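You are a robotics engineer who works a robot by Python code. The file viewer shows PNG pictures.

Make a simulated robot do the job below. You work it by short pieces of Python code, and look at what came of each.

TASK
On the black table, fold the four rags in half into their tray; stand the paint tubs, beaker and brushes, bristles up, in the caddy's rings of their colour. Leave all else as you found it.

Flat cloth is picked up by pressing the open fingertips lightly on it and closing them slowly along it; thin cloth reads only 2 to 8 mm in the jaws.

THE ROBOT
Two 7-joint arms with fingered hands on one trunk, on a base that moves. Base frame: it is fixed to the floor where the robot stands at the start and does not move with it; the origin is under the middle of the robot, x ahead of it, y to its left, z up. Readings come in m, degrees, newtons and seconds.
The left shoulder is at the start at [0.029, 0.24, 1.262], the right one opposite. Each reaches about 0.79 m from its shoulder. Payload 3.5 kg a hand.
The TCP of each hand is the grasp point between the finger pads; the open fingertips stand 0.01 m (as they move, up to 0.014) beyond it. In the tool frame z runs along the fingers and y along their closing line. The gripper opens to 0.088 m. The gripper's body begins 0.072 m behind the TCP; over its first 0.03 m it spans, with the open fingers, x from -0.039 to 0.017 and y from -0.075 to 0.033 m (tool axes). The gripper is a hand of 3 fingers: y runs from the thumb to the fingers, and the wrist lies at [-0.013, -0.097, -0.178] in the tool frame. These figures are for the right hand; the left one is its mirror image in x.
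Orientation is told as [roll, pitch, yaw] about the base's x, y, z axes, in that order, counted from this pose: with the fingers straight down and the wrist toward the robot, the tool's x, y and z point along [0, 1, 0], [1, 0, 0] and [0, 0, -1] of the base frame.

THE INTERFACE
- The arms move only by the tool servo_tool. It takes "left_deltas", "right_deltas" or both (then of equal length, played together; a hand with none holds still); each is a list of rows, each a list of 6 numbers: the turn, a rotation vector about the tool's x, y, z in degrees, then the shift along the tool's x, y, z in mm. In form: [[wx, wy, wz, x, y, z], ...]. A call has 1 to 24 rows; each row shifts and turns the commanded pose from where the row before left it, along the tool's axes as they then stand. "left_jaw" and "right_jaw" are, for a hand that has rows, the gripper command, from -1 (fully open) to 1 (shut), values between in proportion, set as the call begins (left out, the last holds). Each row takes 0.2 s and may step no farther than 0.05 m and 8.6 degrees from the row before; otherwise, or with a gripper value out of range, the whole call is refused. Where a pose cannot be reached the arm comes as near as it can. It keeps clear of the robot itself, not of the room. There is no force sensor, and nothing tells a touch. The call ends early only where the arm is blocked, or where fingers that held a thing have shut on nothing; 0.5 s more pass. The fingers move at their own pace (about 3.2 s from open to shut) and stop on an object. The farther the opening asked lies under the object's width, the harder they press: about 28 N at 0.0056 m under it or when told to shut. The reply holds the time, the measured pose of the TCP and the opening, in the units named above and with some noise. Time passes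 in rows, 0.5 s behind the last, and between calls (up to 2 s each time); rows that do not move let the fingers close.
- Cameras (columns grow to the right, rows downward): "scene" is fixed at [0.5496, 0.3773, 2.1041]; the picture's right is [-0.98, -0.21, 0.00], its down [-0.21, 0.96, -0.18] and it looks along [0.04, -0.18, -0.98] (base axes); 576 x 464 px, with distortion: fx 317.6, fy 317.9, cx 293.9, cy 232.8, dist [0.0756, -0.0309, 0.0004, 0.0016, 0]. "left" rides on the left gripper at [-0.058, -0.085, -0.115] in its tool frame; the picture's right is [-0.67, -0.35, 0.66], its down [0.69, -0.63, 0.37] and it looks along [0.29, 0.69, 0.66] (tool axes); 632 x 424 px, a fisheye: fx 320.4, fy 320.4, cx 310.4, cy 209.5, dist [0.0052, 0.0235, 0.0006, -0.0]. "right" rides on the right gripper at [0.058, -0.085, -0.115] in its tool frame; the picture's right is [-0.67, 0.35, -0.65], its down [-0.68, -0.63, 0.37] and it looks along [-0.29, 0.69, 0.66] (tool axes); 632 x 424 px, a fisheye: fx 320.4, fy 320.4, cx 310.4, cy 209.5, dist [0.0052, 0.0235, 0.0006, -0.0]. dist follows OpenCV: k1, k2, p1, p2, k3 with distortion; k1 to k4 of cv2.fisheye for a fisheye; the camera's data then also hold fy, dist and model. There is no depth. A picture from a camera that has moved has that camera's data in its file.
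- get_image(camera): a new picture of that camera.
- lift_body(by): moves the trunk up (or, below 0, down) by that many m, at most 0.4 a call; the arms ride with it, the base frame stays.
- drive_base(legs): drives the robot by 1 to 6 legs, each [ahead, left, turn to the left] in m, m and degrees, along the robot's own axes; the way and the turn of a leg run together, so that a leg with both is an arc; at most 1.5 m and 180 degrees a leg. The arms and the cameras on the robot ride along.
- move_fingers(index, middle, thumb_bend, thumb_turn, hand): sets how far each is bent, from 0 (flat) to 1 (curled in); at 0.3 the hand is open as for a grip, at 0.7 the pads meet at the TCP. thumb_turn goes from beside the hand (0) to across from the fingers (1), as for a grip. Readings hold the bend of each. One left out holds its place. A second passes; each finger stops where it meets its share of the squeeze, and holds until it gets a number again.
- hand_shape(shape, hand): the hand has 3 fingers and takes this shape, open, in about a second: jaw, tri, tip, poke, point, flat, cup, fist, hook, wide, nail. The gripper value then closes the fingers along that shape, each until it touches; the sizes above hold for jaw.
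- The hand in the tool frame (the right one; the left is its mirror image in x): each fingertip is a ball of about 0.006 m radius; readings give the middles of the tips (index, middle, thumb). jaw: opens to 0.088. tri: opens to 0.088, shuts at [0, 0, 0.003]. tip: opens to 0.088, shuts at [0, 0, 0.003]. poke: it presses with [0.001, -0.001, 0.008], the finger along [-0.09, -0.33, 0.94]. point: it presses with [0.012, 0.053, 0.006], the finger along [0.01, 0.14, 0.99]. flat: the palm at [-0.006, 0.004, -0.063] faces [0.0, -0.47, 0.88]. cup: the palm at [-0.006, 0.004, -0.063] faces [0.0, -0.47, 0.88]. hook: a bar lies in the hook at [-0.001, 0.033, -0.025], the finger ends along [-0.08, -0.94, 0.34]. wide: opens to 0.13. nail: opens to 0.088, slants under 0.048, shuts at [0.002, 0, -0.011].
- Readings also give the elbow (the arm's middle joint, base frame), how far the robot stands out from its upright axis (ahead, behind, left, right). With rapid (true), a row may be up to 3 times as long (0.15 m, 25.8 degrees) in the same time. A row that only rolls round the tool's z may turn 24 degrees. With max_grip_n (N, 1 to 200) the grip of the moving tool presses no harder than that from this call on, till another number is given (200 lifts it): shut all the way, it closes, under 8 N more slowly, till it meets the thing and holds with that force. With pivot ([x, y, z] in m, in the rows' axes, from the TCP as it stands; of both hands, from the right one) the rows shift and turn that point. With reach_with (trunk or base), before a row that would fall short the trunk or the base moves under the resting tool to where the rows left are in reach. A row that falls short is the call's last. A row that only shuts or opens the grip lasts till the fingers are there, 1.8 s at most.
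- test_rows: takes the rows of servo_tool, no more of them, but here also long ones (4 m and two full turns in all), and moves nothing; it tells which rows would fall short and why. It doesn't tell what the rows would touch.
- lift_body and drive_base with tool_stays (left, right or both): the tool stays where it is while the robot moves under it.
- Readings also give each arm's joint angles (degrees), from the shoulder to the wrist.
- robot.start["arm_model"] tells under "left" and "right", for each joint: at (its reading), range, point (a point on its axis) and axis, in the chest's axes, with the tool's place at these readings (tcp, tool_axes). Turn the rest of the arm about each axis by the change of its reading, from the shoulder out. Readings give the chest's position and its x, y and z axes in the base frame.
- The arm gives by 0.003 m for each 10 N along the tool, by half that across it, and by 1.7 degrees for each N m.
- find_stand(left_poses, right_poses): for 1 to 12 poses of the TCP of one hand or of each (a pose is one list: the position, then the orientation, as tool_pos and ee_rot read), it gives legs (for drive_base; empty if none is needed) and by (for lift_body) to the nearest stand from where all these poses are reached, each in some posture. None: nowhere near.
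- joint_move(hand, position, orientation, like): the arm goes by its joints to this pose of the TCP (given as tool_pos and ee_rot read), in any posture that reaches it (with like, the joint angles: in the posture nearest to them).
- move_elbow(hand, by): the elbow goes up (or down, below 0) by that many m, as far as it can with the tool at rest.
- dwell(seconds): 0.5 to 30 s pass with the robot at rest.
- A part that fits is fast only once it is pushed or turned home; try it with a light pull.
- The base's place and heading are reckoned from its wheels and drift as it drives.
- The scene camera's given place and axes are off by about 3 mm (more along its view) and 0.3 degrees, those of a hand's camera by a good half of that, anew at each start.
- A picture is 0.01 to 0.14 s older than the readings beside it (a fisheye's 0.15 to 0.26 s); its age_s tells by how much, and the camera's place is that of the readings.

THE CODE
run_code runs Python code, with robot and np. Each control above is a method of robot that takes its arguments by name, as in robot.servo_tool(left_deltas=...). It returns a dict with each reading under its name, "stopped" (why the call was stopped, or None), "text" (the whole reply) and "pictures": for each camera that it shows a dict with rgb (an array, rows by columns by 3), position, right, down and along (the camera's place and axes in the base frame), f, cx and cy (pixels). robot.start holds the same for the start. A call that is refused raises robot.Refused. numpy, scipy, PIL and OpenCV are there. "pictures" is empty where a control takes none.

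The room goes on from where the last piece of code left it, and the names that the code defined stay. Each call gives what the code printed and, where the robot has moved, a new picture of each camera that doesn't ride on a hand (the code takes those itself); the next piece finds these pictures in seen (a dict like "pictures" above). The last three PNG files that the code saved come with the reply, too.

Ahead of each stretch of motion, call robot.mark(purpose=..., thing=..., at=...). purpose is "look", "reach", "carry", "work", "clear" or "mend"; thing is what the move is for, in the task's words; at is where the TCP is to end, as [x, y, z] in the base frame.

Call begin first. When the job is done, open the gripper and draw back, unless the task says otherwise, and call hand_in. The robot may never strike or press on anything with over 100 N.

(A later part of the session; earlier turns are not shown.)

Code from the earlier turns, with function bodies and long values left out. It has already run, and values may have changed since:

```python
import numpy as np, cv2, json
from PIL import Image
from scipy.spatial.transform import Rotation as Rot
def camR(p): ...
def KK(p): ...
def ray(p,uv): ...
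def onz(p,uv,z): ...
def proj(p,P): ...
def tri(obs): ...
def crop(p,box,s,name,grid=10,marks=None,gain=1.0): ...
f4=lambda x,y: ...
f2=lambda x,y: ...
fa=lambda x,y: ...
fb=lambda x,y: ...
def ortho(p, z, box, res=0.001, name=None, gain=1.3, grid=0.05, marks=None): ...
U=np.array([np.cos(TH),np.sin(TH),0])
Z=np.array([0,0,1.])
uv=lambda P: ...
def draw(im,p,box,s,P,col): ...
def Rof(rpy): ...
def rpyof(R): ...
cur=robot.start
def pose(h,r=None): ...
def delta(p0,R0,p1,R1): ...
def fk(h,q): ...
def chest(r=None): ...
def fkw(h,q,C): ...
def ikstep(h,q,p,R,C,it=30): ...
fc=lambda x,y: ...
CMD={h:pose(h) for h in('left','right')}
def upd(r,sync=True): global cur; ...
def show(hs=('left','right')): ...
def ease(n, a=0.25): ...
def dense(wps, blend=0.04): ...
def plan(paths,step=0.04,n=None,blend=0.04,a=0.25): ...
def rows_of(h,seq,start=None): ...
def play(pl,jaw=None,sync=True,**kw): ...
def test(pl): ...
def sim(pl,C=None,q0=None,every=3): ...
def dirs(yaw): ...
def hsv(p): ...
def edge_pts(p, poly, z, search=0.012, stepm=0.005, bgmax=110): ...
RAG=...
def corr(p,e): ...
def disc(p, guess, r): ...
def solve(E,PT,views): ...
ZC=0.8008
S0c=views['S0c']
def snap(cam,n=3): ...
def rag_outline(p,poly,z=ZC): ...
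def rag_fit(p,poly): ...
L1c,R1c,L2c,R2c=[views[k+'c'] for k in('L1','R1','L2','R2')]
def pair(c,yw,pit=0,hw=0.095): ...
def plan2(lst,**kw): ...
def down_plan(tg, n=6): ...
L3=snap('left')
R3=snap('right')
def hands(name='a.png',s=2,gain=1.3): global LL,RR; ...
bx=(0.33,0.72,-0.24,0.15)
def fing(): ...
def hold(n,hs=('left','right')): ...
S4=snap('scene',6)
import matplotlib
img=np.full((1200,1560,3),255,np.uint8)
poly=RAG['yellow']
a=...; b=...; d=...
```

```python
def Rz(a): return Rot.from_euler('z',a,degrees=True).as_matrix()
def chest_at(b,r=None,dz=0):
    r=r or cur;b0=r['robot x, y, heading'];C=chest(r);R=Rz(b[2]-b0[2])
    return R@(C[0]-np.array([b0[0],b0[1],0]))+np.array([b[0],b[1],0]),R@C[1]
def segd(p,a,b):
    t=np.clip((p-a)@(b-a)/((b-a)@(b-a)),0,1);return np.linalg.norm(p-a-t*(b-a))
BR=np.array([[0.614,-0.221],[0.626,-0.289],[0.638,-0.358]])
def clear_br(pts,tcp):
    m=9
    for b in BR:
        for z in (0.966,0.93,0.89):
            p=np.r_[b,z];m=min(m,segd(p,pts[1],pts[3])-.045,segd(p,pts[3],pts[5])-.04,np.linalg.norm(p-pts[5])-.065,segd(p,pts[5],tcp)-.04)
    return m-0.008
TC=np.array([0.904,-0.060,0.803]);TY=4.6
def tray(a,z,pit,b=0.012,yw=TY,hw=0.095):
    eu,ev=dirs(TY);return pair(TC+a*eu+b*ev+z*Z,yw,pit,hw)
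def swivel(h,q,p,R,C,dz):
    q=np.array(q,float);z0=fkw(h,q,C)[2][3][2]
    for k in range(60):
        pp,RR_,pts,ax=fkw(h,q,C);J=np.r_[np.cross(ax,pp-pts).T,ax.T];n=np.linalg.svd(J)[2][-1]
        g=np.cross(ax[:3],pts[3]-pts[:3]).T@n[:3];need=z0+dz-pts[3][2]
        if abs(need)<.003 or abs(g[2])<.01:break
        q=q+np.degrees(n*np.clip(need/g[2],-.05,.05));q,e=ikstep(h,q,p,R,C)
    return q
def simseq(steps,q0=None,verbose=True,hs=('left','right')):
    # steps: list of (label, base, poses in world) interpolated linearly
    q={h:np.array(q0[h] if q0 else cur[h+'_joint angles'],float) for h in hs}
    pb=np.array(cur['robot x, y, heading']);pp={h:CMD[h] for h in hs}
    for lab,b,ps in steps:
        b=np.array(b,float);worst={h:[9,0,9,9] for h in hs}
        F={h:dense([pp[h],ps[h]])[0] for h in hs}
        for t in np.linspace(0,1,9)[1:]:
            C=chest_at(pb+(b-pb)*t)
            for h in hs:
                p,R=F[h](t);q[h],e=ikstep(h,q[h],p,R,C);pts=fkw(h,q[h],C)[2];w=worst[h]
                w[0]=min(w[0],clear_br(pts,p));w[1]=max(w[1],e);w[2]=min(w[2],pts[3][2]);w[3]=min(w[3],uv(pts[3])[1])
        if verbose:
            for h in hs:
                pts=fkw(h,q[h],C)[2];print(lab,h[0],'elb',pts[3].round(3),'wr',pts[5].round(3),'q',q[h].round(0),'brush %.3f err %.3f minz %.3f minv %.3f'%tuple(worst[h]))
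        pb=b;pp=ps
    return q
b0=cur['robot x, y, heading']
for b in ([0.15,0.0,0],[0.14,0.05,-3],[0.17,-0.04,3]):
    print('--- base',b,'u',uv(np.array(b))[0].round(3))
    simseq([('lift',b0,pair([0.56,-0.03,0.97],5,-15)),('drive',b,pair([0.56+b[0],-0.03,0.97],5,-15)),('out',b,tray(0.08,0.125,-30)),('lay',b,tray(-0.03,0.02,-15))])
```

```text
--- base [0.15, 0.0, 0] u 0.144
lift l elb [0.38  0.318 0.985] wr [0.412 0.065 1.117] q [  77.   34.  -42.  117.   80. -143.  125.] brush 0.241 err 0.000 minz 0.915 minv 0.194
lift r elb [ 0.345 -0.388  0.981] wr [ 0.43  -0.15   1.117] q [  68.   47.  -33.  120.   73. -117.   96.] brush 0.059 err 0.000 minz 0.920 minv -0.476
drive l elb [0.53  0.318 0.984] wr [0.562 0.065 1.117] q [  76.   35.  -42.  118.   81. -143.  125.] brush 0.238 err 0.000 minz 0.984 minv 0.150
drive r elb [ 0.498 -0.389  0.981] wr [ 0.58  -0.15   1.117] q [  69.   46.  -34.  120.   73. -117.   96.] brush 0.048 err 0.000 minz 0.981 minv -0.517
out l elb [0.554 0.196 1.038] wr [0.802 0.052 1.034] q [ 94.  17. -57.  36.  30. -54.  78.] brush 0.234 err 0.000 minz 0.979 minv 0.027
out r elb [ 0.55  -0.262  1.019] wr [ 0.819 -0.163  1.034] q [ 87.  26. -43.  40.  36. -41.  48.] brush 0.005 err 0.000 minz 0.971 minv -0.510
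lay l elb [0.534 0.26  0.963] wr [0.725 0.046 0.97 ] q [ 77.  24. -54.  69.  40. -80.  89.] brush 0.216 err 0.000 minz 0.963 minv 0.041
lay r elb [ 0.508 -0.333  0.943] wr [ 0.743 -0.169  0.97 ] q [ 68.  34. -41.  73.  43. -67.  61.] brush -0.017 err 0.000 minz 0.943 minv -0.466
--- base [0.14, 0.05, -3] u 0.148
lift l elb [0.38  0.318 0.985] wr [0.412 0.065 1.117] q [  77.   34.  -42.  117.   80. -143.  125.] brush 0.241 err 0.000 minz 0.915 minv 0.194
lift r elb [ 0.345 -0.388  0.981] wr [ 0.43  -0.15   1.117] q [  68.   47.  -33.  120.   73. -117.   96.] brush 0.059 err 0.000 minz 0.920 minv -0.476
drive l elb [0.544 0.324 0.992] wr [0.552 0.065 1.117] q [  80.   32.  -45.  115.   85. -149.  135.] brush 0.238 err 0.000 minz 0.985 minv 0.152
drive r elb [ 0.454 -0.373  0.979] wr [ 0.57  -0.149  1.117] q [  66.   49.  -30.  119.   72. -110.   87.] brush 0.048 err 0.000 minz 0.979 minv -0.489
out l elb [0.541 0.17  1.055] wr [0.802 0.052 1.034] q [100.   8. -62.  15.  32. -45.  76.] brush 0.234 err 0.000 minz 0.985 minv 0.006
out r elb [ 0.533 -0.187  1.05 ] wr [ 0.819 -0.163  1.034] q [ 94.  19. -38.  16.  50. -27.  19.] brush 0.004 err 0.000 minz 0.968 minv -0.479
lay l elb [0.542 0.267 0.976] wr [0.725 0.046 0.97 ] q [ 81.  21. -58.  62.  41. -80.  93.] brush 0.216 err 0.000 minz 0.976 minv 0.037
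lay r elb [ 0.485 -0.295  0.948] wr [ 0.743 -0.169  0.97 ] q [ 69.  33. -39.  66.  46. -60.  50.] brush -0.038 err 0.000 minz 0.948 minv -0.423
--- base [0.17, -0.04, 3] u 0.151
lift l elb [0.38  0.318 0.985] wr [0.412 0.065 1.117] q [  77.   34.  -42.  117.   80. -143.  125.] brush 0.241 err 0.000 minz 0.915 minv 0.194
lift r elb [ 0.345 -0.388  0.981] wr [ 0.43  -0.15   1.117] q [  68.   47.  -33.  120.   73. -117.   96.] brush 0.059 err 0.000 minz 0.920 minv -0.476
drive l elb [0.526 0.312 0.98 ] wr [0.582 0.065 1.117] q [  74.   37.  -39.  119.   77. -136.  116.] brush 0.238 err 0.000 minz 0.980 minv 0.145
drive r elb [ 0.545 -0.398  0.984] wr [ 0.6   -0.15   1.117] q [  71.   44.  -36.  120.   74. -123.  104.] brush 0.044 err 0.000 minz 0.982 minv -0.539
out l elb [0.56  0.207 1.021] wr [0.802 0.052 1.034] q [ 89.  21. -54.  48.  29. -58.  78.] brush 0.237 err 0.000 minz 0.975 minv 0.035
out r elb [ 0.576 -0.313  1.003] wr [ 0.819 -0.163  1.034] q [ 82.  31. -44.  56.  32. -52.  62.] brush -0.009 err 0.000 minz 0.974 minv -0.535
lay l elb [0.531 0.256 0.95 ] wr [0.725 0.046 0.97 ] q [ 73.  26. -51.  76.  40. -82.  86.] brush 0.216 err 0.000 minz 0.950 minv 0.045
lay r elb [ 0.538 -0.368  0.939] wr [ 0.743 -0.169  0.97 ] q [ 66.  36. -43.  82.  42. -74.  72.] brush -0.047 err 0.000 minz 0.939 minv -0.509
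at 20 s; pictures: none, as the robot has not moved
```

```python
lift=pair([0.56,-0.03,0.97],5,-15)
qL=simseq([('lift',b0,lift)],verbose=False)
sv=dict(CMD)
for up in (0.12,0.2,0.27):
  for b in ([0.15,0.0,0],[0.16,-0.03,3]):
    q0={'left':swivel('left',qL['left'],*lift['left'],chest(),0.08),'right':swivel('right',qL['right'],*lift['right'],chest(),up)}
    print('--- up',up,'base',b,'u',uv(np.array(b))[0].round(3),q0['right'].round(0))
    CMD.update(lift)
    simseq([('drive',b,pair([0.56+b[0],-0.03,0.97],5,-15)),('out',b,tray(0.08,0.125,-30)),('lay',b,tray(-0.03,0.02,-15))],q0=q0,hs=('right',))
    CMD.update(sv)
```

```text
--- up 0.12 base [0.15, 0.0, 0] u 0.144 [ 90.  64. -63. 121.  73. -93. 105.]
drive r elb [ 0.493 -0.423  1.1  ] wr [ 0.58  -0.15   1.117] q [ 91.  63. -64. 121.  73. -94. 105.] brush 0.048 err 0.000 minz 1.100 minv -0.548
out r elb [ 0.554 -0.272  1.05 ] wr [ 0.819 -0.163  1.034] q [ 93.  31. -68.  40.  46. -35.  61.] brush 0.035 err 0.000 minz 1.050 minv -0.543
lay r elb [ 0.526 -0.353  1.011] wr [ 0.743 -0.169  0.97 ] q [ 81.  43. -68.  73.  50. -57.  76.] brush -0.016 err 0.000 minz 1.011 minv -0.490
--- up 0.12 base [0.16, -0.03, 3] u 0.144 [ 90.  64. -63. 121.  73. -93. 105.]
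drive r elb [ 0.527 -0.43   1.103] wr [ 0.59  -0.15   1.117] q [ 92.  62. -65. 122.  75. -99. 111.] brush 0.048 err 0.000 minz 1.100 minv -0.564
out r elb [ 0.574 -0.311  1.049] wr [ 0.819 -0.163  1.034] q [ 91.  36. -68.  52.  41. -44.  73.] brush 0.032 err 0.000 minz 1.049 minv -0.561
lay r elb [ 0.548 -0.376  1.012] wr [ 0.743 -0.169  0.97 ] q [ 80.  46. -69.  80.  49. -62.  84.] brush -0.019 err 0.000 minz 1.012 minv -0.520
--- up 0.2 base [0.15, 0.0, 0] u 0.144 [113.  68. -91. 122.  71. -77. 111.]
drive r elb [ 0.482 -0.412  1.181] wr [ 0.58  -0.15   1.117] q [113.  67. -91. 121.  71. -78. 111.] brush 0.048 err 0.000 minz 1.180 minv -0.534
out r elb [ 0.556 -0.267  1.082] wr [ 0.819 -0.163  1.034] q [101.  32. -93.  40.  55. -28.  73.] brush 0.057 err 0.000 minz 1.082 minv -0.530
lay r elb [ 0.538 -0.343  1.073] wr [ 0.743 -0.169  0.97 ] q [ 95.  45. -94.  73.  53. -46.  90.] brush 0.017 err 0.000 minz 1.073 minv -0.484
--- up 0.2 base [0.16, -0.03, 3] u 0.144 [113.  68. -91. 122.  71. -77. 111.]
drive r elb [ 0.515 -0.419  1.184] wr [ 0.59  -0.15   1.117] q [114.  66. -92. 122.  72. -82. 117.] brush 0.048 err 0.000 minz 1.181 minv -0.550
out r elb [ 0.576 -0.305  1.091] wr [ 0.819 -0.163  1.034] q [101.  38. -92.  52.  47. -37.  86.] brush 0.065 err 0.000 minz 1.091 minv -0.548
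lay r elb [ 0.561 -0.365  1.077] wr [ 0.743 -0.169  0.97 ] q [ 95.  48. -94.  80.  51. -52.  98.] brush 0.018 err 0.000 minz 1.077 minv -0.512
--- up 0.27 base [0.15, 0.0, 0] u 0.144 [ 135.   64. -119.  121.   66.  -61.  119.]
drive r elb [ 0.467 -0.376  1.252] wr [ 0.58  -0.15   1.117] q [ 135.   63. -118.  121.   66.  -62.  119.] brush 0.048 err 0.000 minz 1.251 minv -0.496
out r elb [ 0.556 -0.248  1.112] wr [ 0.819 -0.163  1.034] q [ 110.   29. -120.   40.   62.  -20.   87.] brush 0.075 err 0.000 minz 1.112 minv -0.493
lay r elb [ 0.546 -0.31   1.124] wr [ 0.743 -0.169  0.97 ] q [ 109.   42. -119.   73.   52.  -34.  105.] brush 0.034 err 0.000 minz 1.118 minv -0.455
--- up 0.27 base [0.16, -0.03, 3] u 0.144 [ 135.   64. -119.  121.   66.  -61.  119.]
drive r elb [ 0.497 -0.383  1.256] wr [ 0.59  -0.15   1.117] q [ 136.   61. -119.  122.   68.  -66.  124.] brush 0.048 err 0.000 minz 1.252 minv -0.511
out r elb [ 0.576 -0.283  1.128] wr [ 0.819 -0.163  1.034] q [ 111.   35. -117.   52.   50.  -28.  102.] brush 0.078 err 0.000 minz 1.128 minv -0.509
lay r elb [ 0.568 -0.331  1.13 ] wr [ 0.743 -0.169  0.97 ] q [ 109.   44. -118.   79.   50.  -41.  112.] brush 0.042 err 0.000 minz 1.130 minv -0.482
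at 20 s; pictures: none, as the robot has not moved
```

```python
S5=snap('scene',12)
crop(S5,(350,165,530,295),8,'a.png',gain=2.4,grid=10)
crop(S0c,(370,150,510,280),8,'b.png',gain=2.2,grid=10)
```

```text
at 20 s; pictures: a.png, b.png
```

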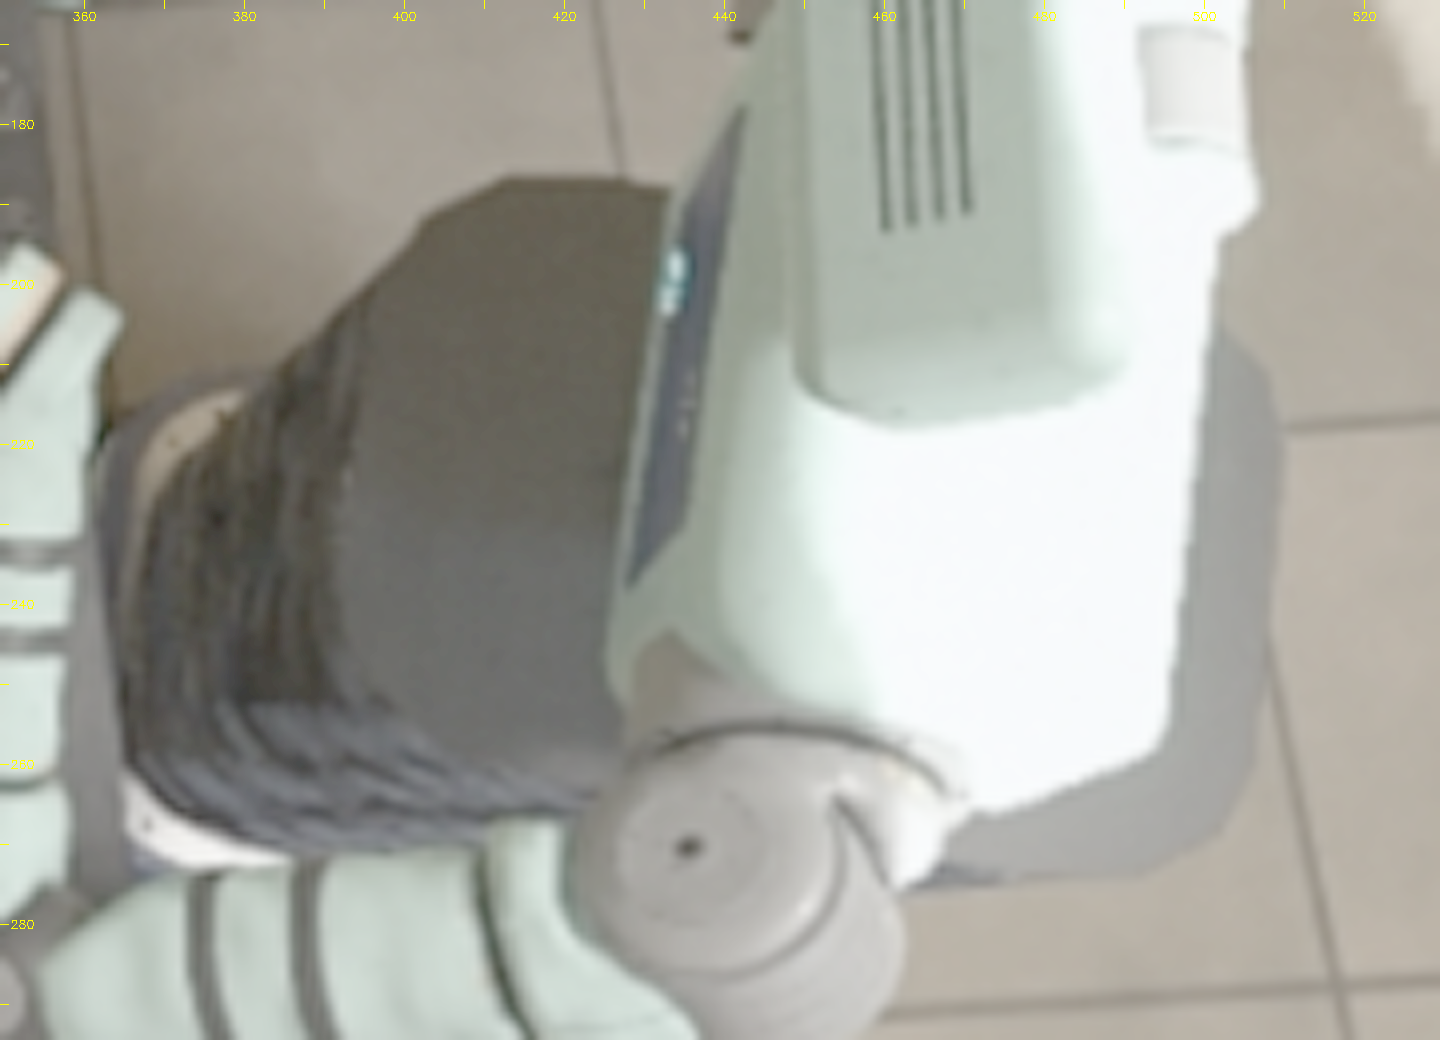

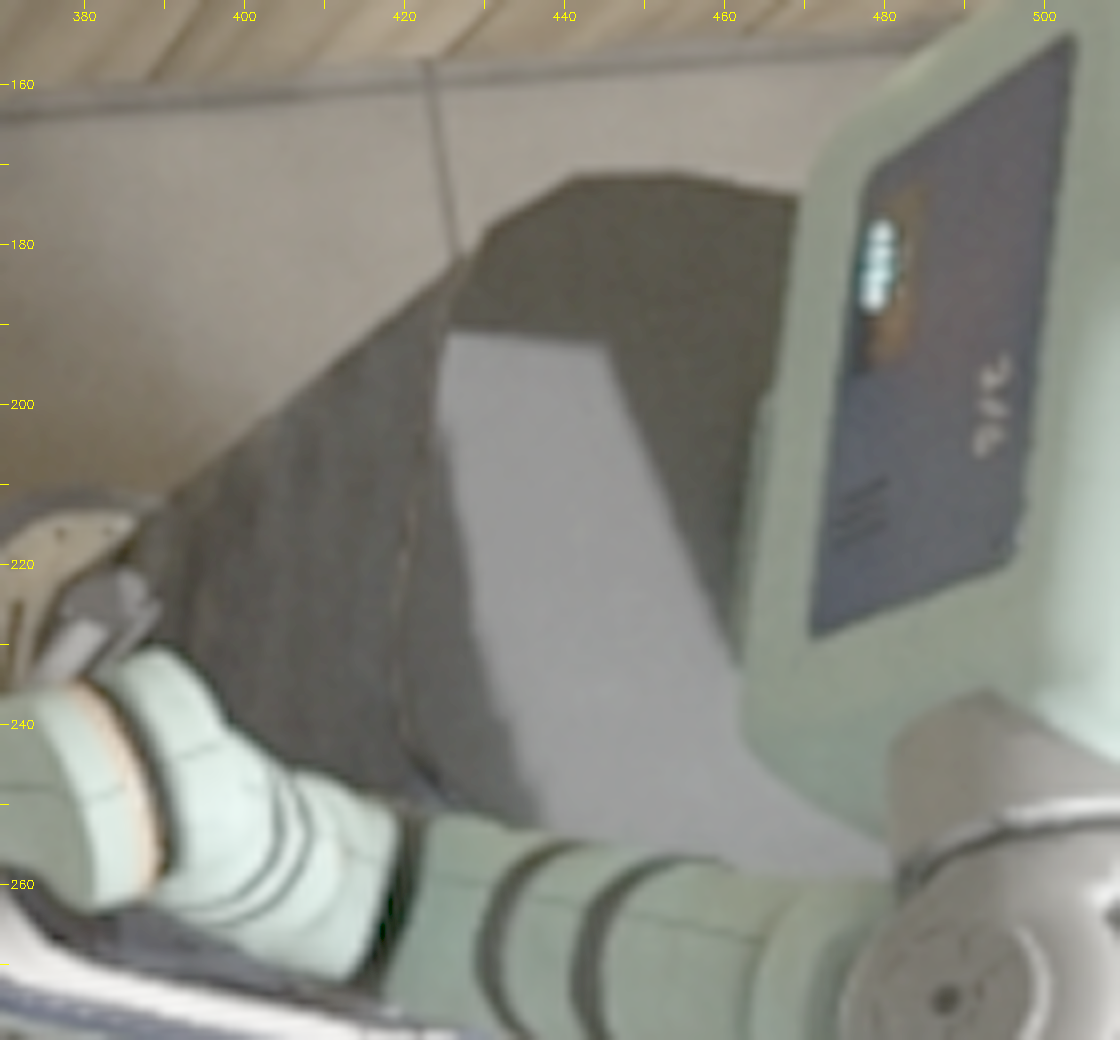

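```python
def inframe(p,C):
    q=dict(p);q['position']=C[1].T@(p['position']-C[0])
    for k in('right','down','along'):q[k]=C[1].T@p[k]
    return q
C0=chest(robot.start);C1=chest()
for a,b in [((431,178),(402.5,191.5)),((441,171.5),(413,186.5)),((455,171),(427,186.5)),((470.5,229.5),(427.5,238)),((496.5,220),(435,230)),((504,154),(442.5,177.5))]:
    X,e=tri([(inframe(S0c,C0),a),(inframe(S5,C1),b)]);print(X,np.round(e,4),'world now',C1[1]@X+C1[0])
out=[(402.5,191.5),(413,186.5),(427,186.5),(395,203),(391.5,225),(390.5,245),(393,253),(402,259),(415,262.5),(463,274),(492,274),(502,268),(507,258),(510,220),(508,211)]
for zc in (-0.2,-0.25,-0.3,-0.35):
    P=onz(inframe(S5,C1),out,zc);print(zc,'y',P[:,1].min().round(3),P[:,1].max().round(3),'x',P[:,0].min().round(3),P[:,0].max().round(3),'world front',(P@C1[1].T+C1[0])[4],'rear',(P@C1[1].T+C1[0])[13])
for zc in (0.6,0.7,0.8,0.85):
    P=onz(S5,out,zc);print(zc,P[[2,8,9,10],1],P[[3,4,5,12,13],0])
```

```text
[ 0.199  -0.0963 -0.1832] [0.0102 0.0102] world now [ 0.1933 -0.0962  0.8494]
[ 0.1614 -0.1346 -0.2084] [0.0079 0.0079] world now [ 0.1508 -0.1344  0.8337]
[ 0.1072 -0.1528 -0.2311] [0.0051 0.0051] world now [ 0.0928 -0.1526  0.8243]
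[ 0.096   0.0922 -0.091 ] [0.0008 0.0008] world now [0.1148 0.0924 0.9631]
[0.0932 0.0915 0.0318] [0.001 0.001] world now [0.1408 0.0917 1.0831]
[ 0.0937 -0.0902  0.0325] [0.0002 0.0002] world now [ 0.1415 -0.09    1.0837]
-0.2 y -0.146 0.181 x -0.186 0.222 world front [0.2112 0.0345 0.8277] rear [-0.1827 -0.0483  0.9228]
-0.25 y -0.166 0.174 x -0.203 0.221 world front [0.1984 0.0215 0.7794] rear [-0.2104 -0.0645  0.878 ]
-0.3 y -0.185 0.166 x -0.219 0.22 world front [0.1856 0.0085 0.731 ] rear [-0.2381 -0.0806  0.8333]
-0.35 y -0.205 0.159 x -0.236 0.219 world front [ 0.1728 -0.0045  0.6827] rear [-0.2658 -0.0967  0.7885]
0.6 [-0.2516  0.1281  0.1342  0.1063] [ 0.1517  0.151   0.1406 -0.3858 -0.3826]
0.7 [-0.2098  0.1447  0.1504  0.1243] [ 0.1781  0.1774  0.1678 -0.3237 -0.3206]
0.8 [-0.1679  0.1612  0.1666  0.1424] [ 0.2045  0.2039  0.1949 -0.2615 -0.2587]
0.85 [-0.147   0.1695  0.1747  0.1514] [ 0.2177  0.2171  0.2085 -0.2304 -0.2277]
at 20 s; pictures: none, as the robot has not moved
```

```python
ZTAB=0.7985
# table's front edge from the scene picture
g=S0c['rgb'].astype(float)
ed=onz(S0c,[fa(945,83),fa(982,440),fb(1060,170),fb(1088,400),fb(1135,735),fb(1200,1120)],ZTAB);print(np.array([uv(p) for p in ed]))
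deck=onz(S5,[(395,203),(391.5,225),(390.5,245),(393,253),(402,259),(402.5,191.5)],0.82)[:,:2]-np.array(cur['robot x, y, heading'][:2])*0
print(deck)
def support(b):
    return max((Rz(b[2])[:2,:2]@d+np.array(b[:2]))@U[:2] for d in deck)
def arm_pts(h,C,p,R,sw):
    s=1 if h=='left' else -1
    sh=C[1]@np.array([0.0466,s*0.2416,0.002])+C[0]; w=p+R@np.array([s*0.013,-0.097,-0.178]);d=np.linalg.norm(w-sh);n=(w-sh)/d
    a=(0.302**2-0.287**2+d*d)/(2*d);rr=np.sqrt(max(0.302**2-a*a,0));o=s*np.cross(Z,n);o/=np.linalg.norm(o);up=s*np.cross(n,o)
    e=sh+a*n+rr*(np.cos(np.radians(sw))*o+np.sin(np.radians(sw))*up)
    return np.array([sh,sh,sh,e,e,w,w]),d
best=[]
for hd in (-6,-3,0,3,6,9):
  for y in (-0.14,-0.11,-0.08,-0.05,-0.02,0.01):
    x=(0.31-support([0,y,hd]))/U[0];b=[x,y,hd];C=chest_at(b)
    far=tray(0.04,0.115,-30);fin=tray(-0.065,0.025,-10)
    dl=arm_pts('left',C,*far['left'],0)[1];pr,dr=arm_pts('right',C,*far['right'],50)
    pf,_=arm_pts('right',C,*fin['right'],50)
    best.append((round(max(dl,dr),3),hd,y,round(x,3),round(dl,3),round(dr,3),round(clear_br(pr,far['right'][0]),3),round(clear_br(pf,fin['right'][0]),3)))
for b in sorted(best)[:14]:print([float(x) for x in b])
```

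```text
[[ 0.3227 -0.6218]
 [ 0.3261 -0.342 ]
 [ 0.3343  0.1746]
 [ 0.3359  0.3243]
 [ 0.3349  0.5286]
 [ 0.3278  0.7446]]
[[ 0.2098 -0.0626]
 [ 0.2092  0.0324]
 [ 0.2003  0.1151]
 [ 0.1856  0.1452]
 [ 0.1472  0.1616]
 [ 0.1874 -0.1179]]
[0.569, 6.0, -0.14, 0.138, 0.563, 0.569, 0.062, 0.036]
[0.572, 9.0, -0.14, 0.143, 0.572, 0.551, 0.074, 0.041]
[0.576, 6.0, -0.11, 0.129, 0.576, 0.567, 0.061, 0.034]
[0.584, 3.0, -0.11, 0.125, 0.567, 0.584, 0.04, 0.029]
[0.584, 3.0, -0.08, 0.116, 0.581, 0.584, 0.039, 0.027]
[0.585, 9.0, -0.11, 0.133, 0.585, 0.549, 0.074, 0.04]
[0.586, 3.0, -0.14, 0.134, 0.554, 0.586, 0.038, 0.03]
[0.59, 6.0, -0.08, 0.12, 0.59, 0.567, 0.058, 0.033]
[0.596, 3.0, -0.05, 0.107, 0.596, 0.586, 0.035, 0.026]
[0.599, 9.0, -0.08, 0.124, 0.599, 0.55, 0.071, 0.038]
[0.601, 0.0, -0.11, 0.122, 0.557, 0.601, 0.022, 0.022]
[0.601, 0.0, -0.08, 0.113, 0.571, 0.601, 0.022, 0.021]
[0.602, 0.0, -0.05, 0.104, 0.586, 0.602, 0.024, 0.02]
[0.603, 0.0, -0.14, 0.131, 0.544, 0.603, 0.022, 0.023]
at 20 s; pictures: none, as the robot has not moved
```

```python
def pair2(c,yw,pit=0,hw=0.094,dl=(0,0),dr=(0,0)):
    d=pair(c,yw,pit,hw);eu,ev=dirs(yw)
    return {'left':(d['left'][0]+dl[0]*eu+dl[1]*Z,d['left'][1]),'right':(d['right'][0]+dr[0]*eu+dr[1]*Z,d['right'][1])}
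robot.mark(purpose='work',thing='yellow rag',at=[0.56,-0.01,0.975])
w1=pair2([0.52,-0.046,0.90],6.5,-3,dr=(0.006,-0.008));w2=pair2([0.56,-0.008,0.978],-1.2,-15,dr=(0.008,-0.012))
pl=plan2([w1,w2],step=0.022)
test(pl);o=sim(pl,every=5)
r=play(pl);show();fing();hands()
```

```text
every row is in reach
left fingertips at the last pose, as now bent (base frame): [[0.561, 0.081, 0.975], [0.565, 0.095, 0.978], [0.554, 0.085, 0.974]]
right fingertips at the last pose, as now bent (base frame): [[0.557, -0.097, 0.964], [0.559, -0.109, 0.963], [0.548, -0.102, 0.957]]
left 0 tcp [0.506 0.046 0.814] elb [0.344 0.315 0.909] v 0.201 q [  63.   30.  -52.  114.   70. -133.  127.] err 0.0000
left 5 tcp [0.519 0.055 0.911] elb [0.371 0.315 0.958] v 0.193 q [  72.   32.  -45.  117.   88. -146.  132.] err 0.0000
left 10 tcp [0.562 0.086 0.978] elb [0.369 0.338 0.971] v 0.217 q [  72.   37.  -35.  118.   75. -132.  107.] err 0.0002
right 0 tcp [ 0.531 -0.139  0.813] elb [ 0.295 -0.406  0.916] v -0.475 q [  52.   47.  -39.  118.   64. -103.   87.] err 0.0000
right 5 tcp [ 0.542 -0.132  0.9  ] elb [ 0.329 -0.399  0.959] v -0.477 q [  63.   48.  -36.  120.   77. -116.   96.] err 0.0000
right 10 tcp [ 0.566 -0.102  0.966] elb [ 0.362 -0.363  0.988] v -0.452 q [  73.   43.  -39.  119.   74. -126.  109.] err 0.0001
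left meas-cmd mm [ 0.0314  0.2206 -1.1   ] deg [-0.1  0.1  0.1]
right meas-cmd mm [ 1.2703  1.8469 -1.3   ] deg [-0.3  0.2  0.3]
left [0.562, 0.0862, 0.9769] [-0.1, -14.9, -1.1] gap 0.0 elb [0.368, 0.35, 0.991] q [74.6, 40.5, -38.1, 118.9, 76.5, -129.2, 109.8]
right [0.5673, -0.1003, 0.9647] [-0.3, -14.8, -0.8] gap 0.0 elb [0.362, -0.362, 0.99] q [73.5, 42.7, -39.6, 118.8, 74.6, -126.9, 109.9]
t 23.2 base [-0.0007, 0.0043, 0.2] chest [0.0446, -0.0, 1.0745] pitch 13.6 [-0.156, 0.298] [0.59, 0.23, 0.42, 0.43]
L [[-0.0051, -0.0008, 0.0021], [0.0099, 0.0014, -0.0004], [-0.0002, -0.008, 0.0018]] [0.71, 0.72, 0.67, 1.0] 0.0 
R [[0.0038, -0.0094, -0.0012], [-0.0084, -0.0072, -0.0007], [-0.001, -0.0202, 0.0022]] [0.75, 0.75, 0.6, 1.0] 0.0
at 24 s; pictures: scene, a.png
```

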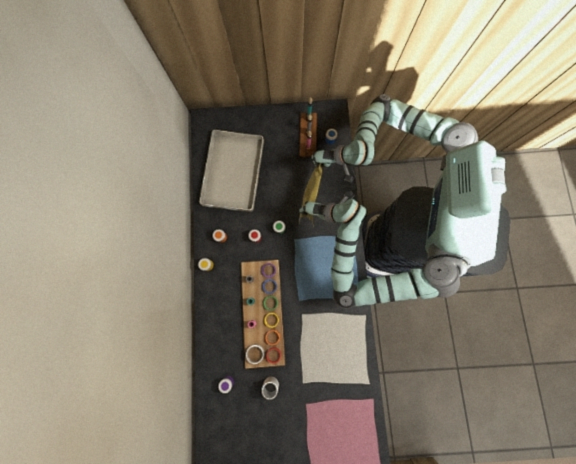

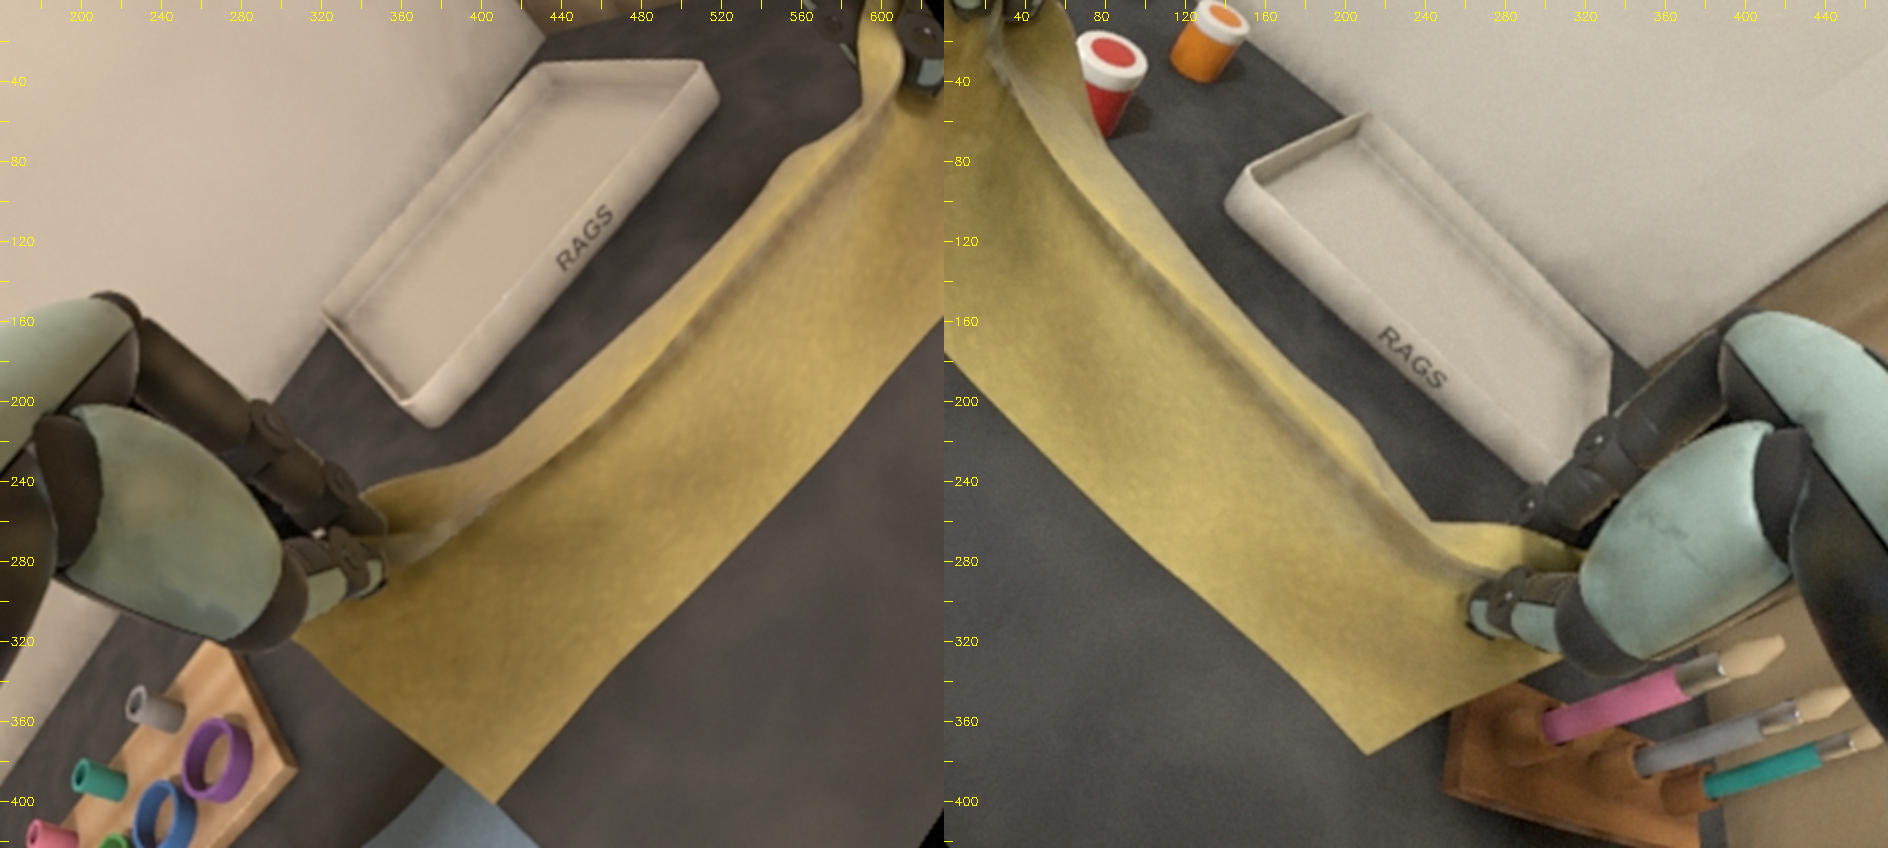

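```python
robot.mark(purpose='carry',thing='yellow rag',at=[0.84,-0.06,0.83])
r=upd(robot.move_elbow(hand='right',by=0.25),sync=False);show();print(r['text'][:300])
BT=[0.128,-0.115,6.0]
def ride(b,ps=None):
    b0=cur['robot x, y, heading'];R=Rz(b[2]-b0[2]);ps=ps or CMD
    return {h:(R@(ps[h][0]-np.array([b0[0],b0[1],0]))+np.array([b[0],b[1],0]),R@ps[h][1]) for h in ps}
print(ride(BT),support(BT))
simseq([('drive',BT,ride(BT)),('mid',BT,tray(-0.06,0.16,-25)),('out',BT,tray(0.04,0.115,-30)),('lay',BT,tray(-0.065,0.025,-10))])
```

```text
left [0.5622, 0.0858, 0.9765] [-0.1, -14.9, -1.1] gap 0.0 elb [0.369, 0.349, 0.99] q [74.8, 40.4, -38.0, 119.0, 76.9, -129.6, 110.1]
right [0.5678, -0.1004, 0.965] [-0.2, -14.9, -0.9] gap 0.0 elb [0.336, -0.355, 1.237] q [130.1, 58.1, -110.0, 119.8, 73.6, -75.8, 126.7]
t 26.1 base [-0.0007, 0.0043, 0.2] chest [0.0453, 0.0001, 1.0731] pitch 13.8 [-0.156, 0.298] [0.59, 0.23, 0.42, 0.43]
t: 26.1
left_tool_pos: [0.5622, 0.0858, 0.9765]
left_ee_rot: [-0.1, -14.9, -1.1]
left_finger_gap: 0.0
left_shape: jaw
left_bend: [0.71, 0.72, 0.67, 1.0]
left_fingertips: [[-0.0051, -0.0008, 0.0021], [0.0099, 0.0014, -0.0004], [-0.0002, -0.008, 0.0018]]
left_joint angles: [74.8, 40.4, -38.0, 119.0, 7
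{'left': (array([0.6795, 0.0231, 0.978 ]), array([[-0.0802,  0.9628,  0.258 ],
       [ 0.9968,  0.0775,  0.0208],
       [-0.    ,  0.2588, -0.9659]])), 'right': (array([ 0.7026, -0.1636,  0.966 ]), array([[-0.0802,  0.9628,  0.258 ],
       [ 0.9968,  0.0775,  0.0208],
       [-0.    ,  0.2588, -0.9659]]))} 0.30752056359187235
drive l elb [0.465 0.266 0.988] wr [0.539 0.025 1.125] q [  75.   40.  -38.  119.   77. -130.  110.] brush 0.203 err 0.000 minz 0.988 minv 0.120
drive r elb [ 0.503 -0.44   1.236] wr [ 0.565 -0.188  1.113] q [ 130.   59. -110.  120.   73.  -76.  127.] brush 0.031 err 0.000 minz 1.236 minv -0.567
mid l elb [0.481 0.237 0.995] wr [0.672 0.041 1.083] q [ 79.  35. -43.  86.  44. -86.  80.] brush 0.208 err 0.000 minz 0.982 minv 0.087
mid r elb [ 0.539 -0.396  1.186] wr [ 0.689 -0.173  1.083] q [ 119.   48. -108.   89.   58.  -60.  115.] brush 0.043 err 0.000 minz 1.186 minv -0.565
out l elb [0.503 0.172 1.01 ] wr [0.762 0.049 1.024] q [ 86.  24. -50.  49.  29. -52.  69.] brush 0.221 err 0.000 minz 0.995 minv 0.019
out r elb [ 0.561 -0.33   1.113] wr [ 0.779 -0.166  1.024] q [ 109.   32. -109.   53.   50.  -40.  104.] brush 0.068 err 0.000 minz 1.113 minv -0.531
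lay l elb [0.475 0.216 0.959] wr [0.704 0.044 0.986] q [ 74.  30. -47.  72.  48. -79.  74.] brush 0.207 err 0.000 minz 0.959 minv 0.028
lay r elb [ 0.559 -0.366  1.122] wr [ 0.721 -0.171  0.986] q [ 109.   39. -111.   75.   67.  -50.  103.] brush 0.037 err 0.000 minz 1.116 minv -0.512
at 26 s; pictures: scene
```

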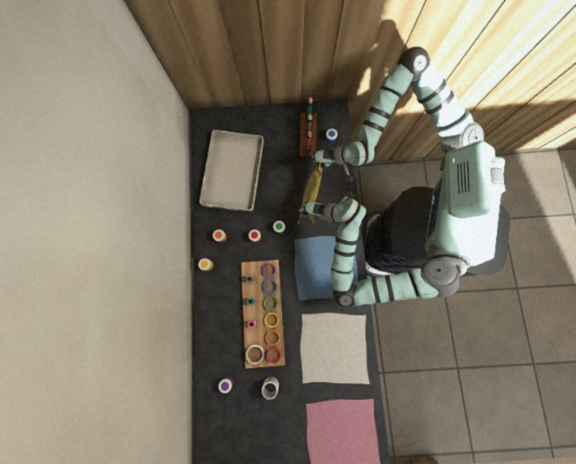

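```python
BT=[0.122,-0.098,6.0]
def tray2(a,z,pit,b=0.012,yw=TY,hw=0.094,dl=(0,0),dr=(0,0)):
    eu,ev=dirs(TY);return pair2(TC+a*eu+b*ev+z*Z,yw,pit,hw,dl,dr)
def unride(b,ps):
    b0=cur['robot x, y, heading'];R=Rz(b0[2]-b[2])
    return {h:(R@(ps[h][0]-np.array([b[0],b[1],0]))+np.array([b0[0],b0[1],0]),R@ps[h][1]) for h in ps}
DR=(0.010,-0.012)
mid=tray2(-0.02,0.175,-27,dr=DR)
pre=unride(BT,mid);print(pre['left'][0],pre['right'][0],support(BT))
simseq([('pre',cur['robot x, y, heading'],pre),('drive',BT,mid),('out',BT,tray2(0.035,0.115,-30,dr=DR)),('lay',BT,tray2(-0.065,0.025,-10,dr=(0.02,0)))])
pl=plan2([pre],step=0.03);test(pl)
r=play(pl);show()
```

```text
[0.7634 0.0695 0.978 ] [ 0.7694 -0.1187  0.966 ] 0.30672161937869696
pre l elb [0.4   0.281 1.017] wr [0.597 0.086 1.092] q [ 86.  30. -45.  70.  41. -76.  75.] brush 0.254 err 0.000 minz 0.985 minv 0.153
pre r elb [ 0.39  -0.302  1.167] wr [ 0.602 -0.128  1.081] q [ 116.   44. -108.   73.   57.  -50.  105.] brush 0.065 err 0.000 minz 1.167 minv -0.439
drive l elb [0.493 0.218 1.017] wr [0.708 0.043 1.092] q [ 86.  30. -45.  70.  41. -76.  75.] brush 0.235 err 0.000 minz 1.017 minv 0.065
drive r elb [ 0.542 -0.363  1.167] wr [ 0.735 -0.169  1.081] q [ 116.   44. -108.   73.   57.  -50.  105.] brush 0.070 err 0.000 minz 1.167 minv -0.505
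out l elb [0.5   0.174 1.013] wr [0.757 0.047 1.024] q [ 88.  22. -51.  46.  29. -52.  70.] brush 0.233 err 0.000 minz 1.013 minv 0.022
out r elb [ 0.556 -0.315  1.1  ] wr [ 0.784 -0.165  1.012] q [ 106.   32. -108.   49.   48.  -37.  102.] brush 0.058 err 0.000 minz 1.100 minv -0.501
lay l elb [0.476 0.216 0.961] wr [0.704 0.043 0.986] q [ 76.  27. -47.  69.  47. -78.  74.] brush 0.207 err 0.000 minz 0.961 minv 0.030
lay r elb [ 0.554 -0.346  1.112] wr [ 0.741 -0.168  0.986] q [ 107.   38. -111.   68.   70.  -45.   95.] brush 0.041 err 0.000 minz 1.103 minv -0.492
every row is in reach
left fingertips at the last pose, as now bent (base frame): [[0.763, 0.064, 0.975], [0.765, 0.079, 0.978], [0.757, 0.069, 0.972]]
right fingertips at the last pose, as now bent (base frame): [[0.762, -0.113, 0.961], [0.763, -0.125, 0.961], [0.754, -0.118, 0.953]]
left meas-cmd mm [-0.0611 -0.975  -1.3   ] deg [-0.2  0.2  0.1]
right meas-cmd mm [ 1.1782  1.9931 -1.7   ] deg [ 0.   0.3 -0.1]
left [0.7633, 0.0685, 0.9767] [-0.2, -26.8, -1.0] gap 0.0 elb [0.396, 0.281, 1.019] q [85.3, 29.9, -44.3, 71.0, 40.7, -76.7, 74.8]
right [0.7706, -0.1167, 0.9643] [0.0, -26.7, -1.3] gap 0.0 elb [0.386, -0.3, 1.169] q [116.4, 43.3, -108.1, 72.9, 57.5, -49.8, 104.7]
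t 29.8 base [-0.0007, 0.0043, 0.2] chest [0.0459, -0.0003, 1.0737] pitch 13.8 [-0.156, 0.298] [0.79, 0.23, 0.36, 0.38]
at 30 s; pictures: scene
```

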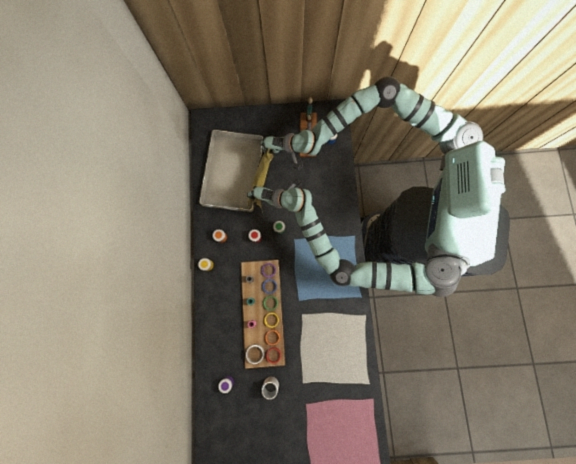

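```python
def leg(b,b0=None):
    b0=b0 or cur['robot x, y, heading'];th=b[2]-b0[2];d=Rz(-b0[2]-th/2)@np.array([b[0]-b0[0],b[1]-b0[1],0])
    k=1 if abs(th)<1e-3 else np.radians(th/2)/np.sin(np.radians(th/2))
    return [round(float(d[0]*k),4),round(float(d[1]*k),4),round(float(th),2)]
print(leg(BT))
r=upd(robot.drive_base(legs=[leg(BT)]));show();fing()
S6=snap('scene',8);hands()
crop(S6,(180,40,500,320),4,'b.png',gain=1.8,grid=20)
```

```text
[0.117, -0.1088, 5.8]
left [0.8746, 0.0436, 0.9769] [-0.1, -27.0, 4.8] gap 0.0 elb [0.487, 0.217, 1.018] q [85.2, 30.0, -44.4, 71.3, 40.4, -76.6, 74.9]
right [0.9011, -0.1404, 0.964] [-0.2, -27.0, 4.7] gap 0.0 elb [0.538, -0.362, 1.168] q [116.3, 43.4, -108.1, 73.1, 56.7, -50.0, 105.2]
t 32.8 base [0.1242, -0.1037, 5.8] chest [0.1682, -0.0981, 1.0737] pitch 13.8 [-0.156, 0.299] [0.79, 0.25, 0.36, 0.38]
L [[-0.0051, -0.0008, 0.0021], [0.0099, 0.0014, -0.0004], [-0.0002, -0.008, 0.0018]] [0.71, 0.72, 0.67, 1.0] 0.0 
R [[0.0038, -0.0094, -0.0012], [-0.0079, -0.0094, -0.0013], [-0.0011, -0.0194, 0.002]] [0.75, 0.75, 0.6, 1.0] 0.0
at 35 s; pictures: scene, a.png, b.png
```

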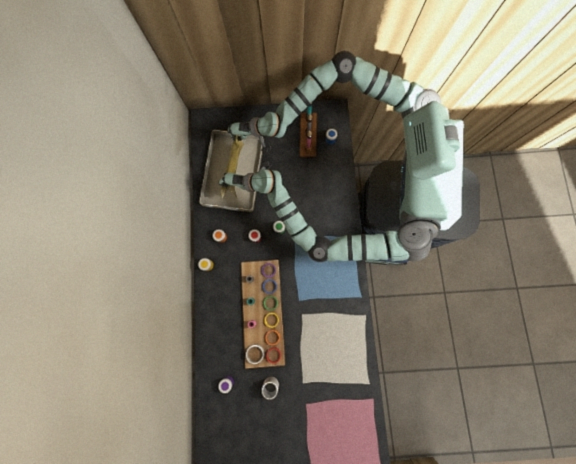

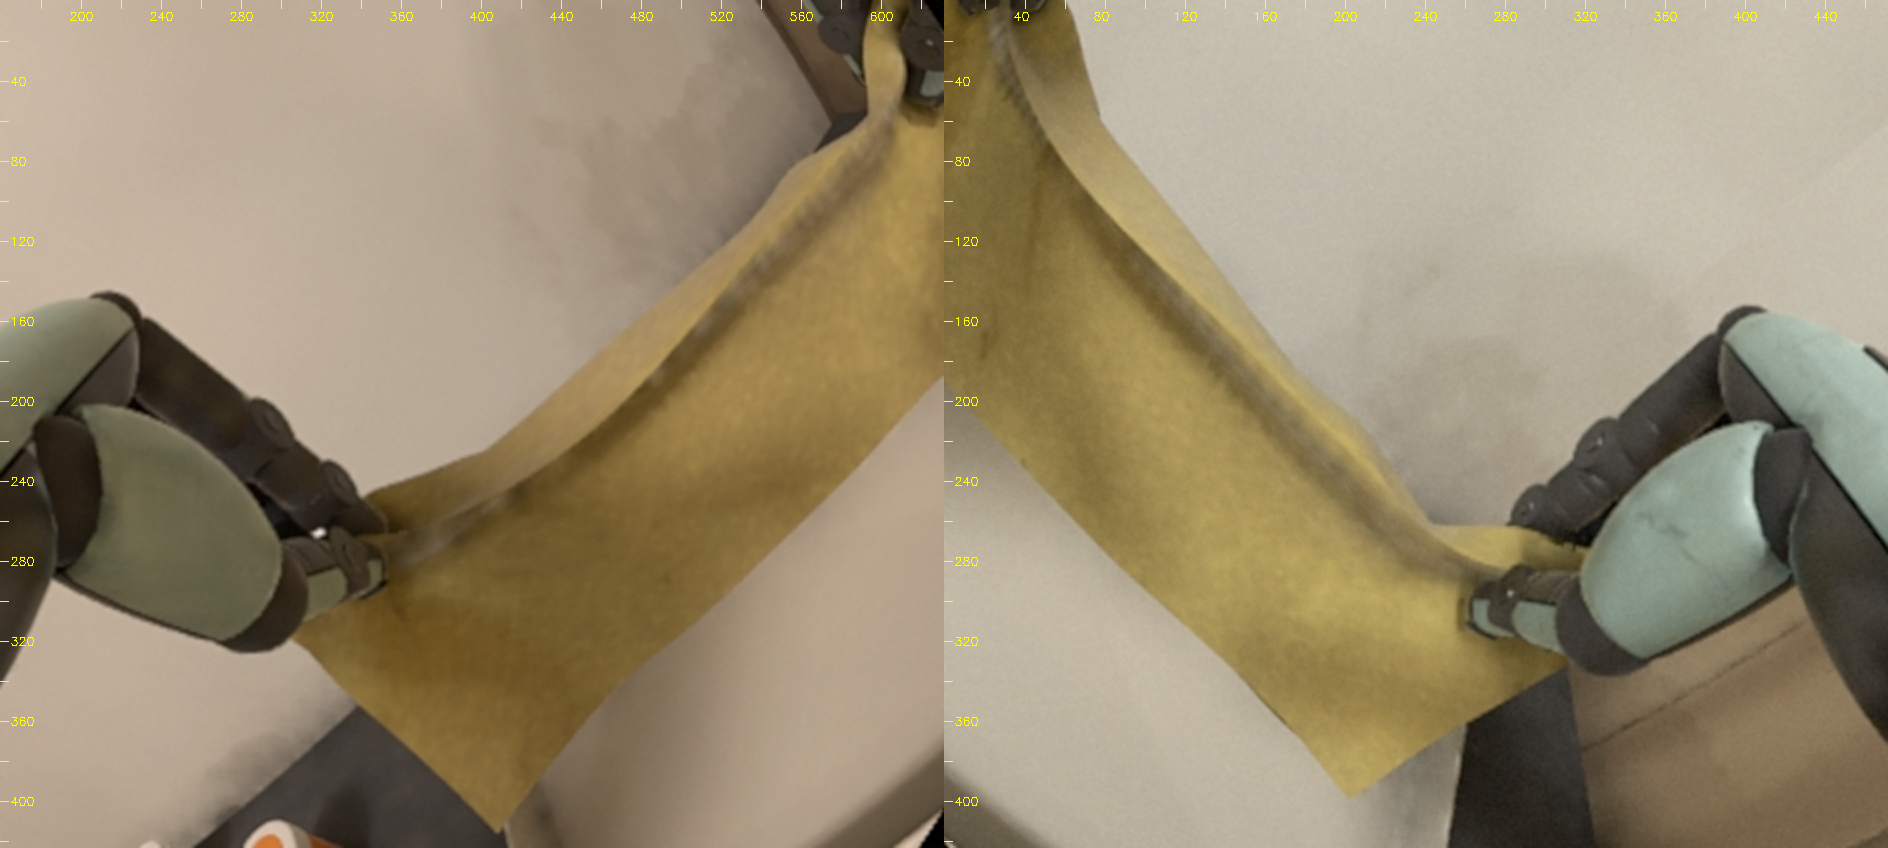

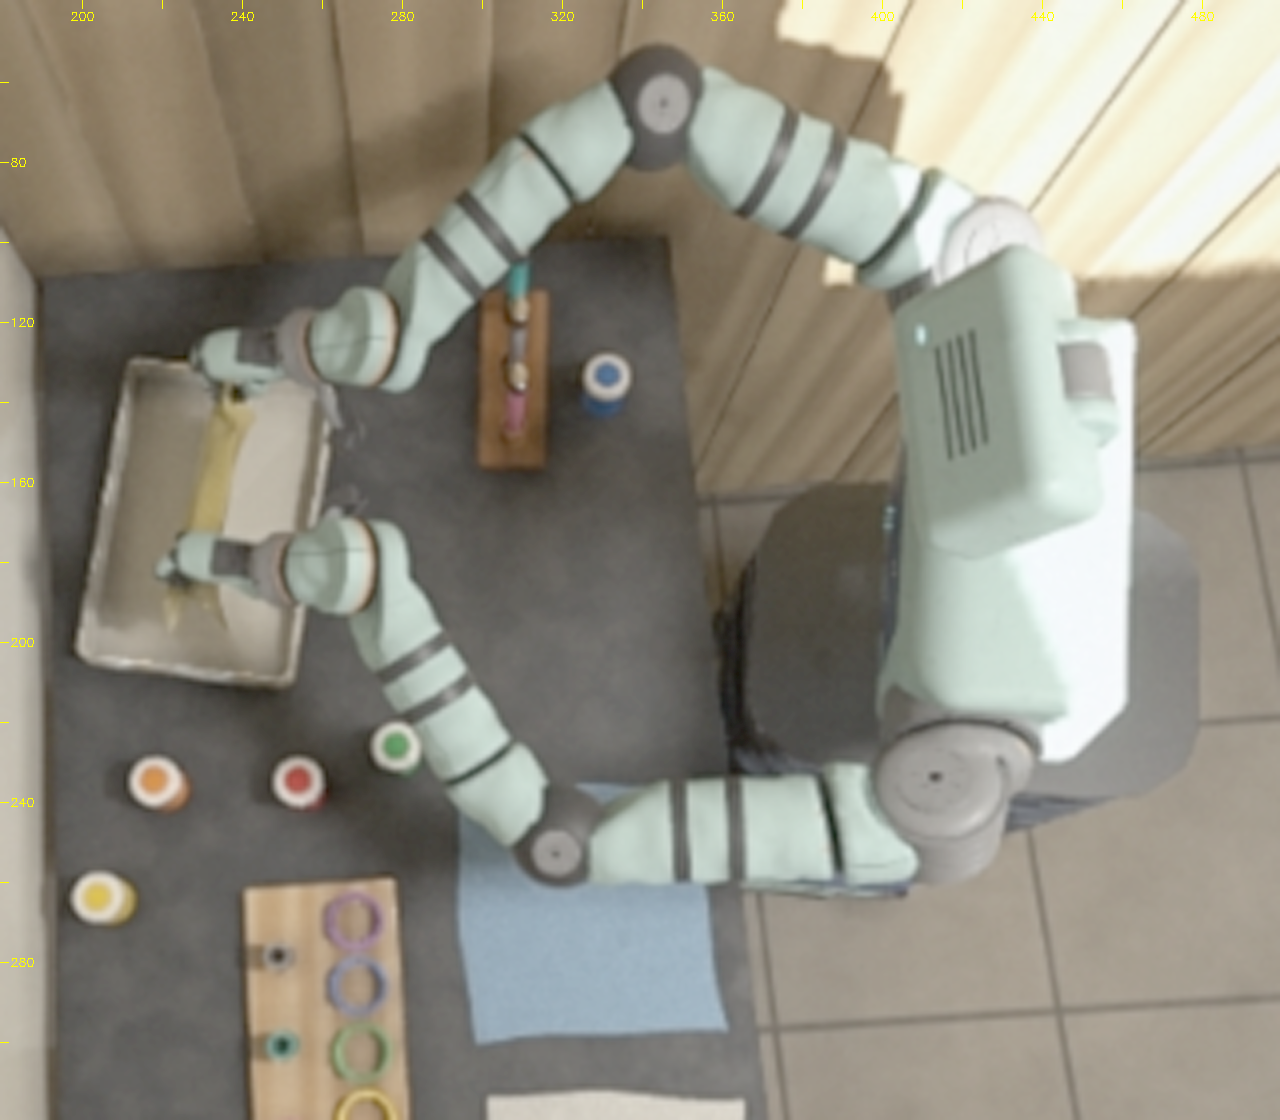

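```python
def overlay(p,lines,name=None,s=2,gain=1.3,box=(0,0,632,424)):
    im=crop(p,box,s,None,gain=gain,grid=20)
    for P in lines:
        P=np.array(P);ok=((P-p['position'])@p['along'])/np.linalg.norm(P-p['position'],axis=1)>0.2
        q=((proj(p,P)-np.array(box[:2])+.5)*s)
        for u_,o in zip(q,ok):
            if o: cv2.circle(im,(int(u_[0]),int(u_[1])),1,(255,0,0),-1)
    if name: Image.fromarray(im).save(name)
    return im
def rect(c,yw,a,b,n=30):
    eu,ev=dirs(yw);t=np.linspace(-1,1,n)[:,None];c=np.array(c)
    return np.vstack([c+a*eu+t*b*ev,c-a*eu+t*b*ev,c+b*ev+t*a*eu,c-b*ev+t*a*eu])
def circ(c,r,n=40):
    t=np.linspace(0,2*np.pi,n,endpoint=False);return np.array(c)+r*np.c_[np.cos(t),np.sin(t),0*t]
rim=rect([0.904,-0.060,0.835],TY,0.111,0.166)
Image.fromarray(np.vstack([overlay(LL,[rim,circ([0.887,0.2235,0.851],0.022)],box=(200,200,632,424),s=3),overlay(RR,[rim],box=(0,200,432,424),s=3)])).save('a.png')
print('near-layer corners',onz(LL,(409,416),0.88),onz(RR,(203,398),0.89))
print(tri([(S6,(236,198)),(LL,(409,416))]))
print('far corner',[onz(S6,(222.5,197.5),z) for z in (0.86,0.88)])
```

```text
near-layer corners [0.8411 0.0737 0.88  ] [ 0.8603 -0.1551  0.89  ]
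(array([0.8425, 0.071 , 0.8836]), [0.0031564308140861045, 0.0031564308140863183])
far corner [array([0.9049, 0.0733, 0.86  ]), array([0.8992, 0.0782, 0.88  ])]
at 35 s; pictures: a.png
```

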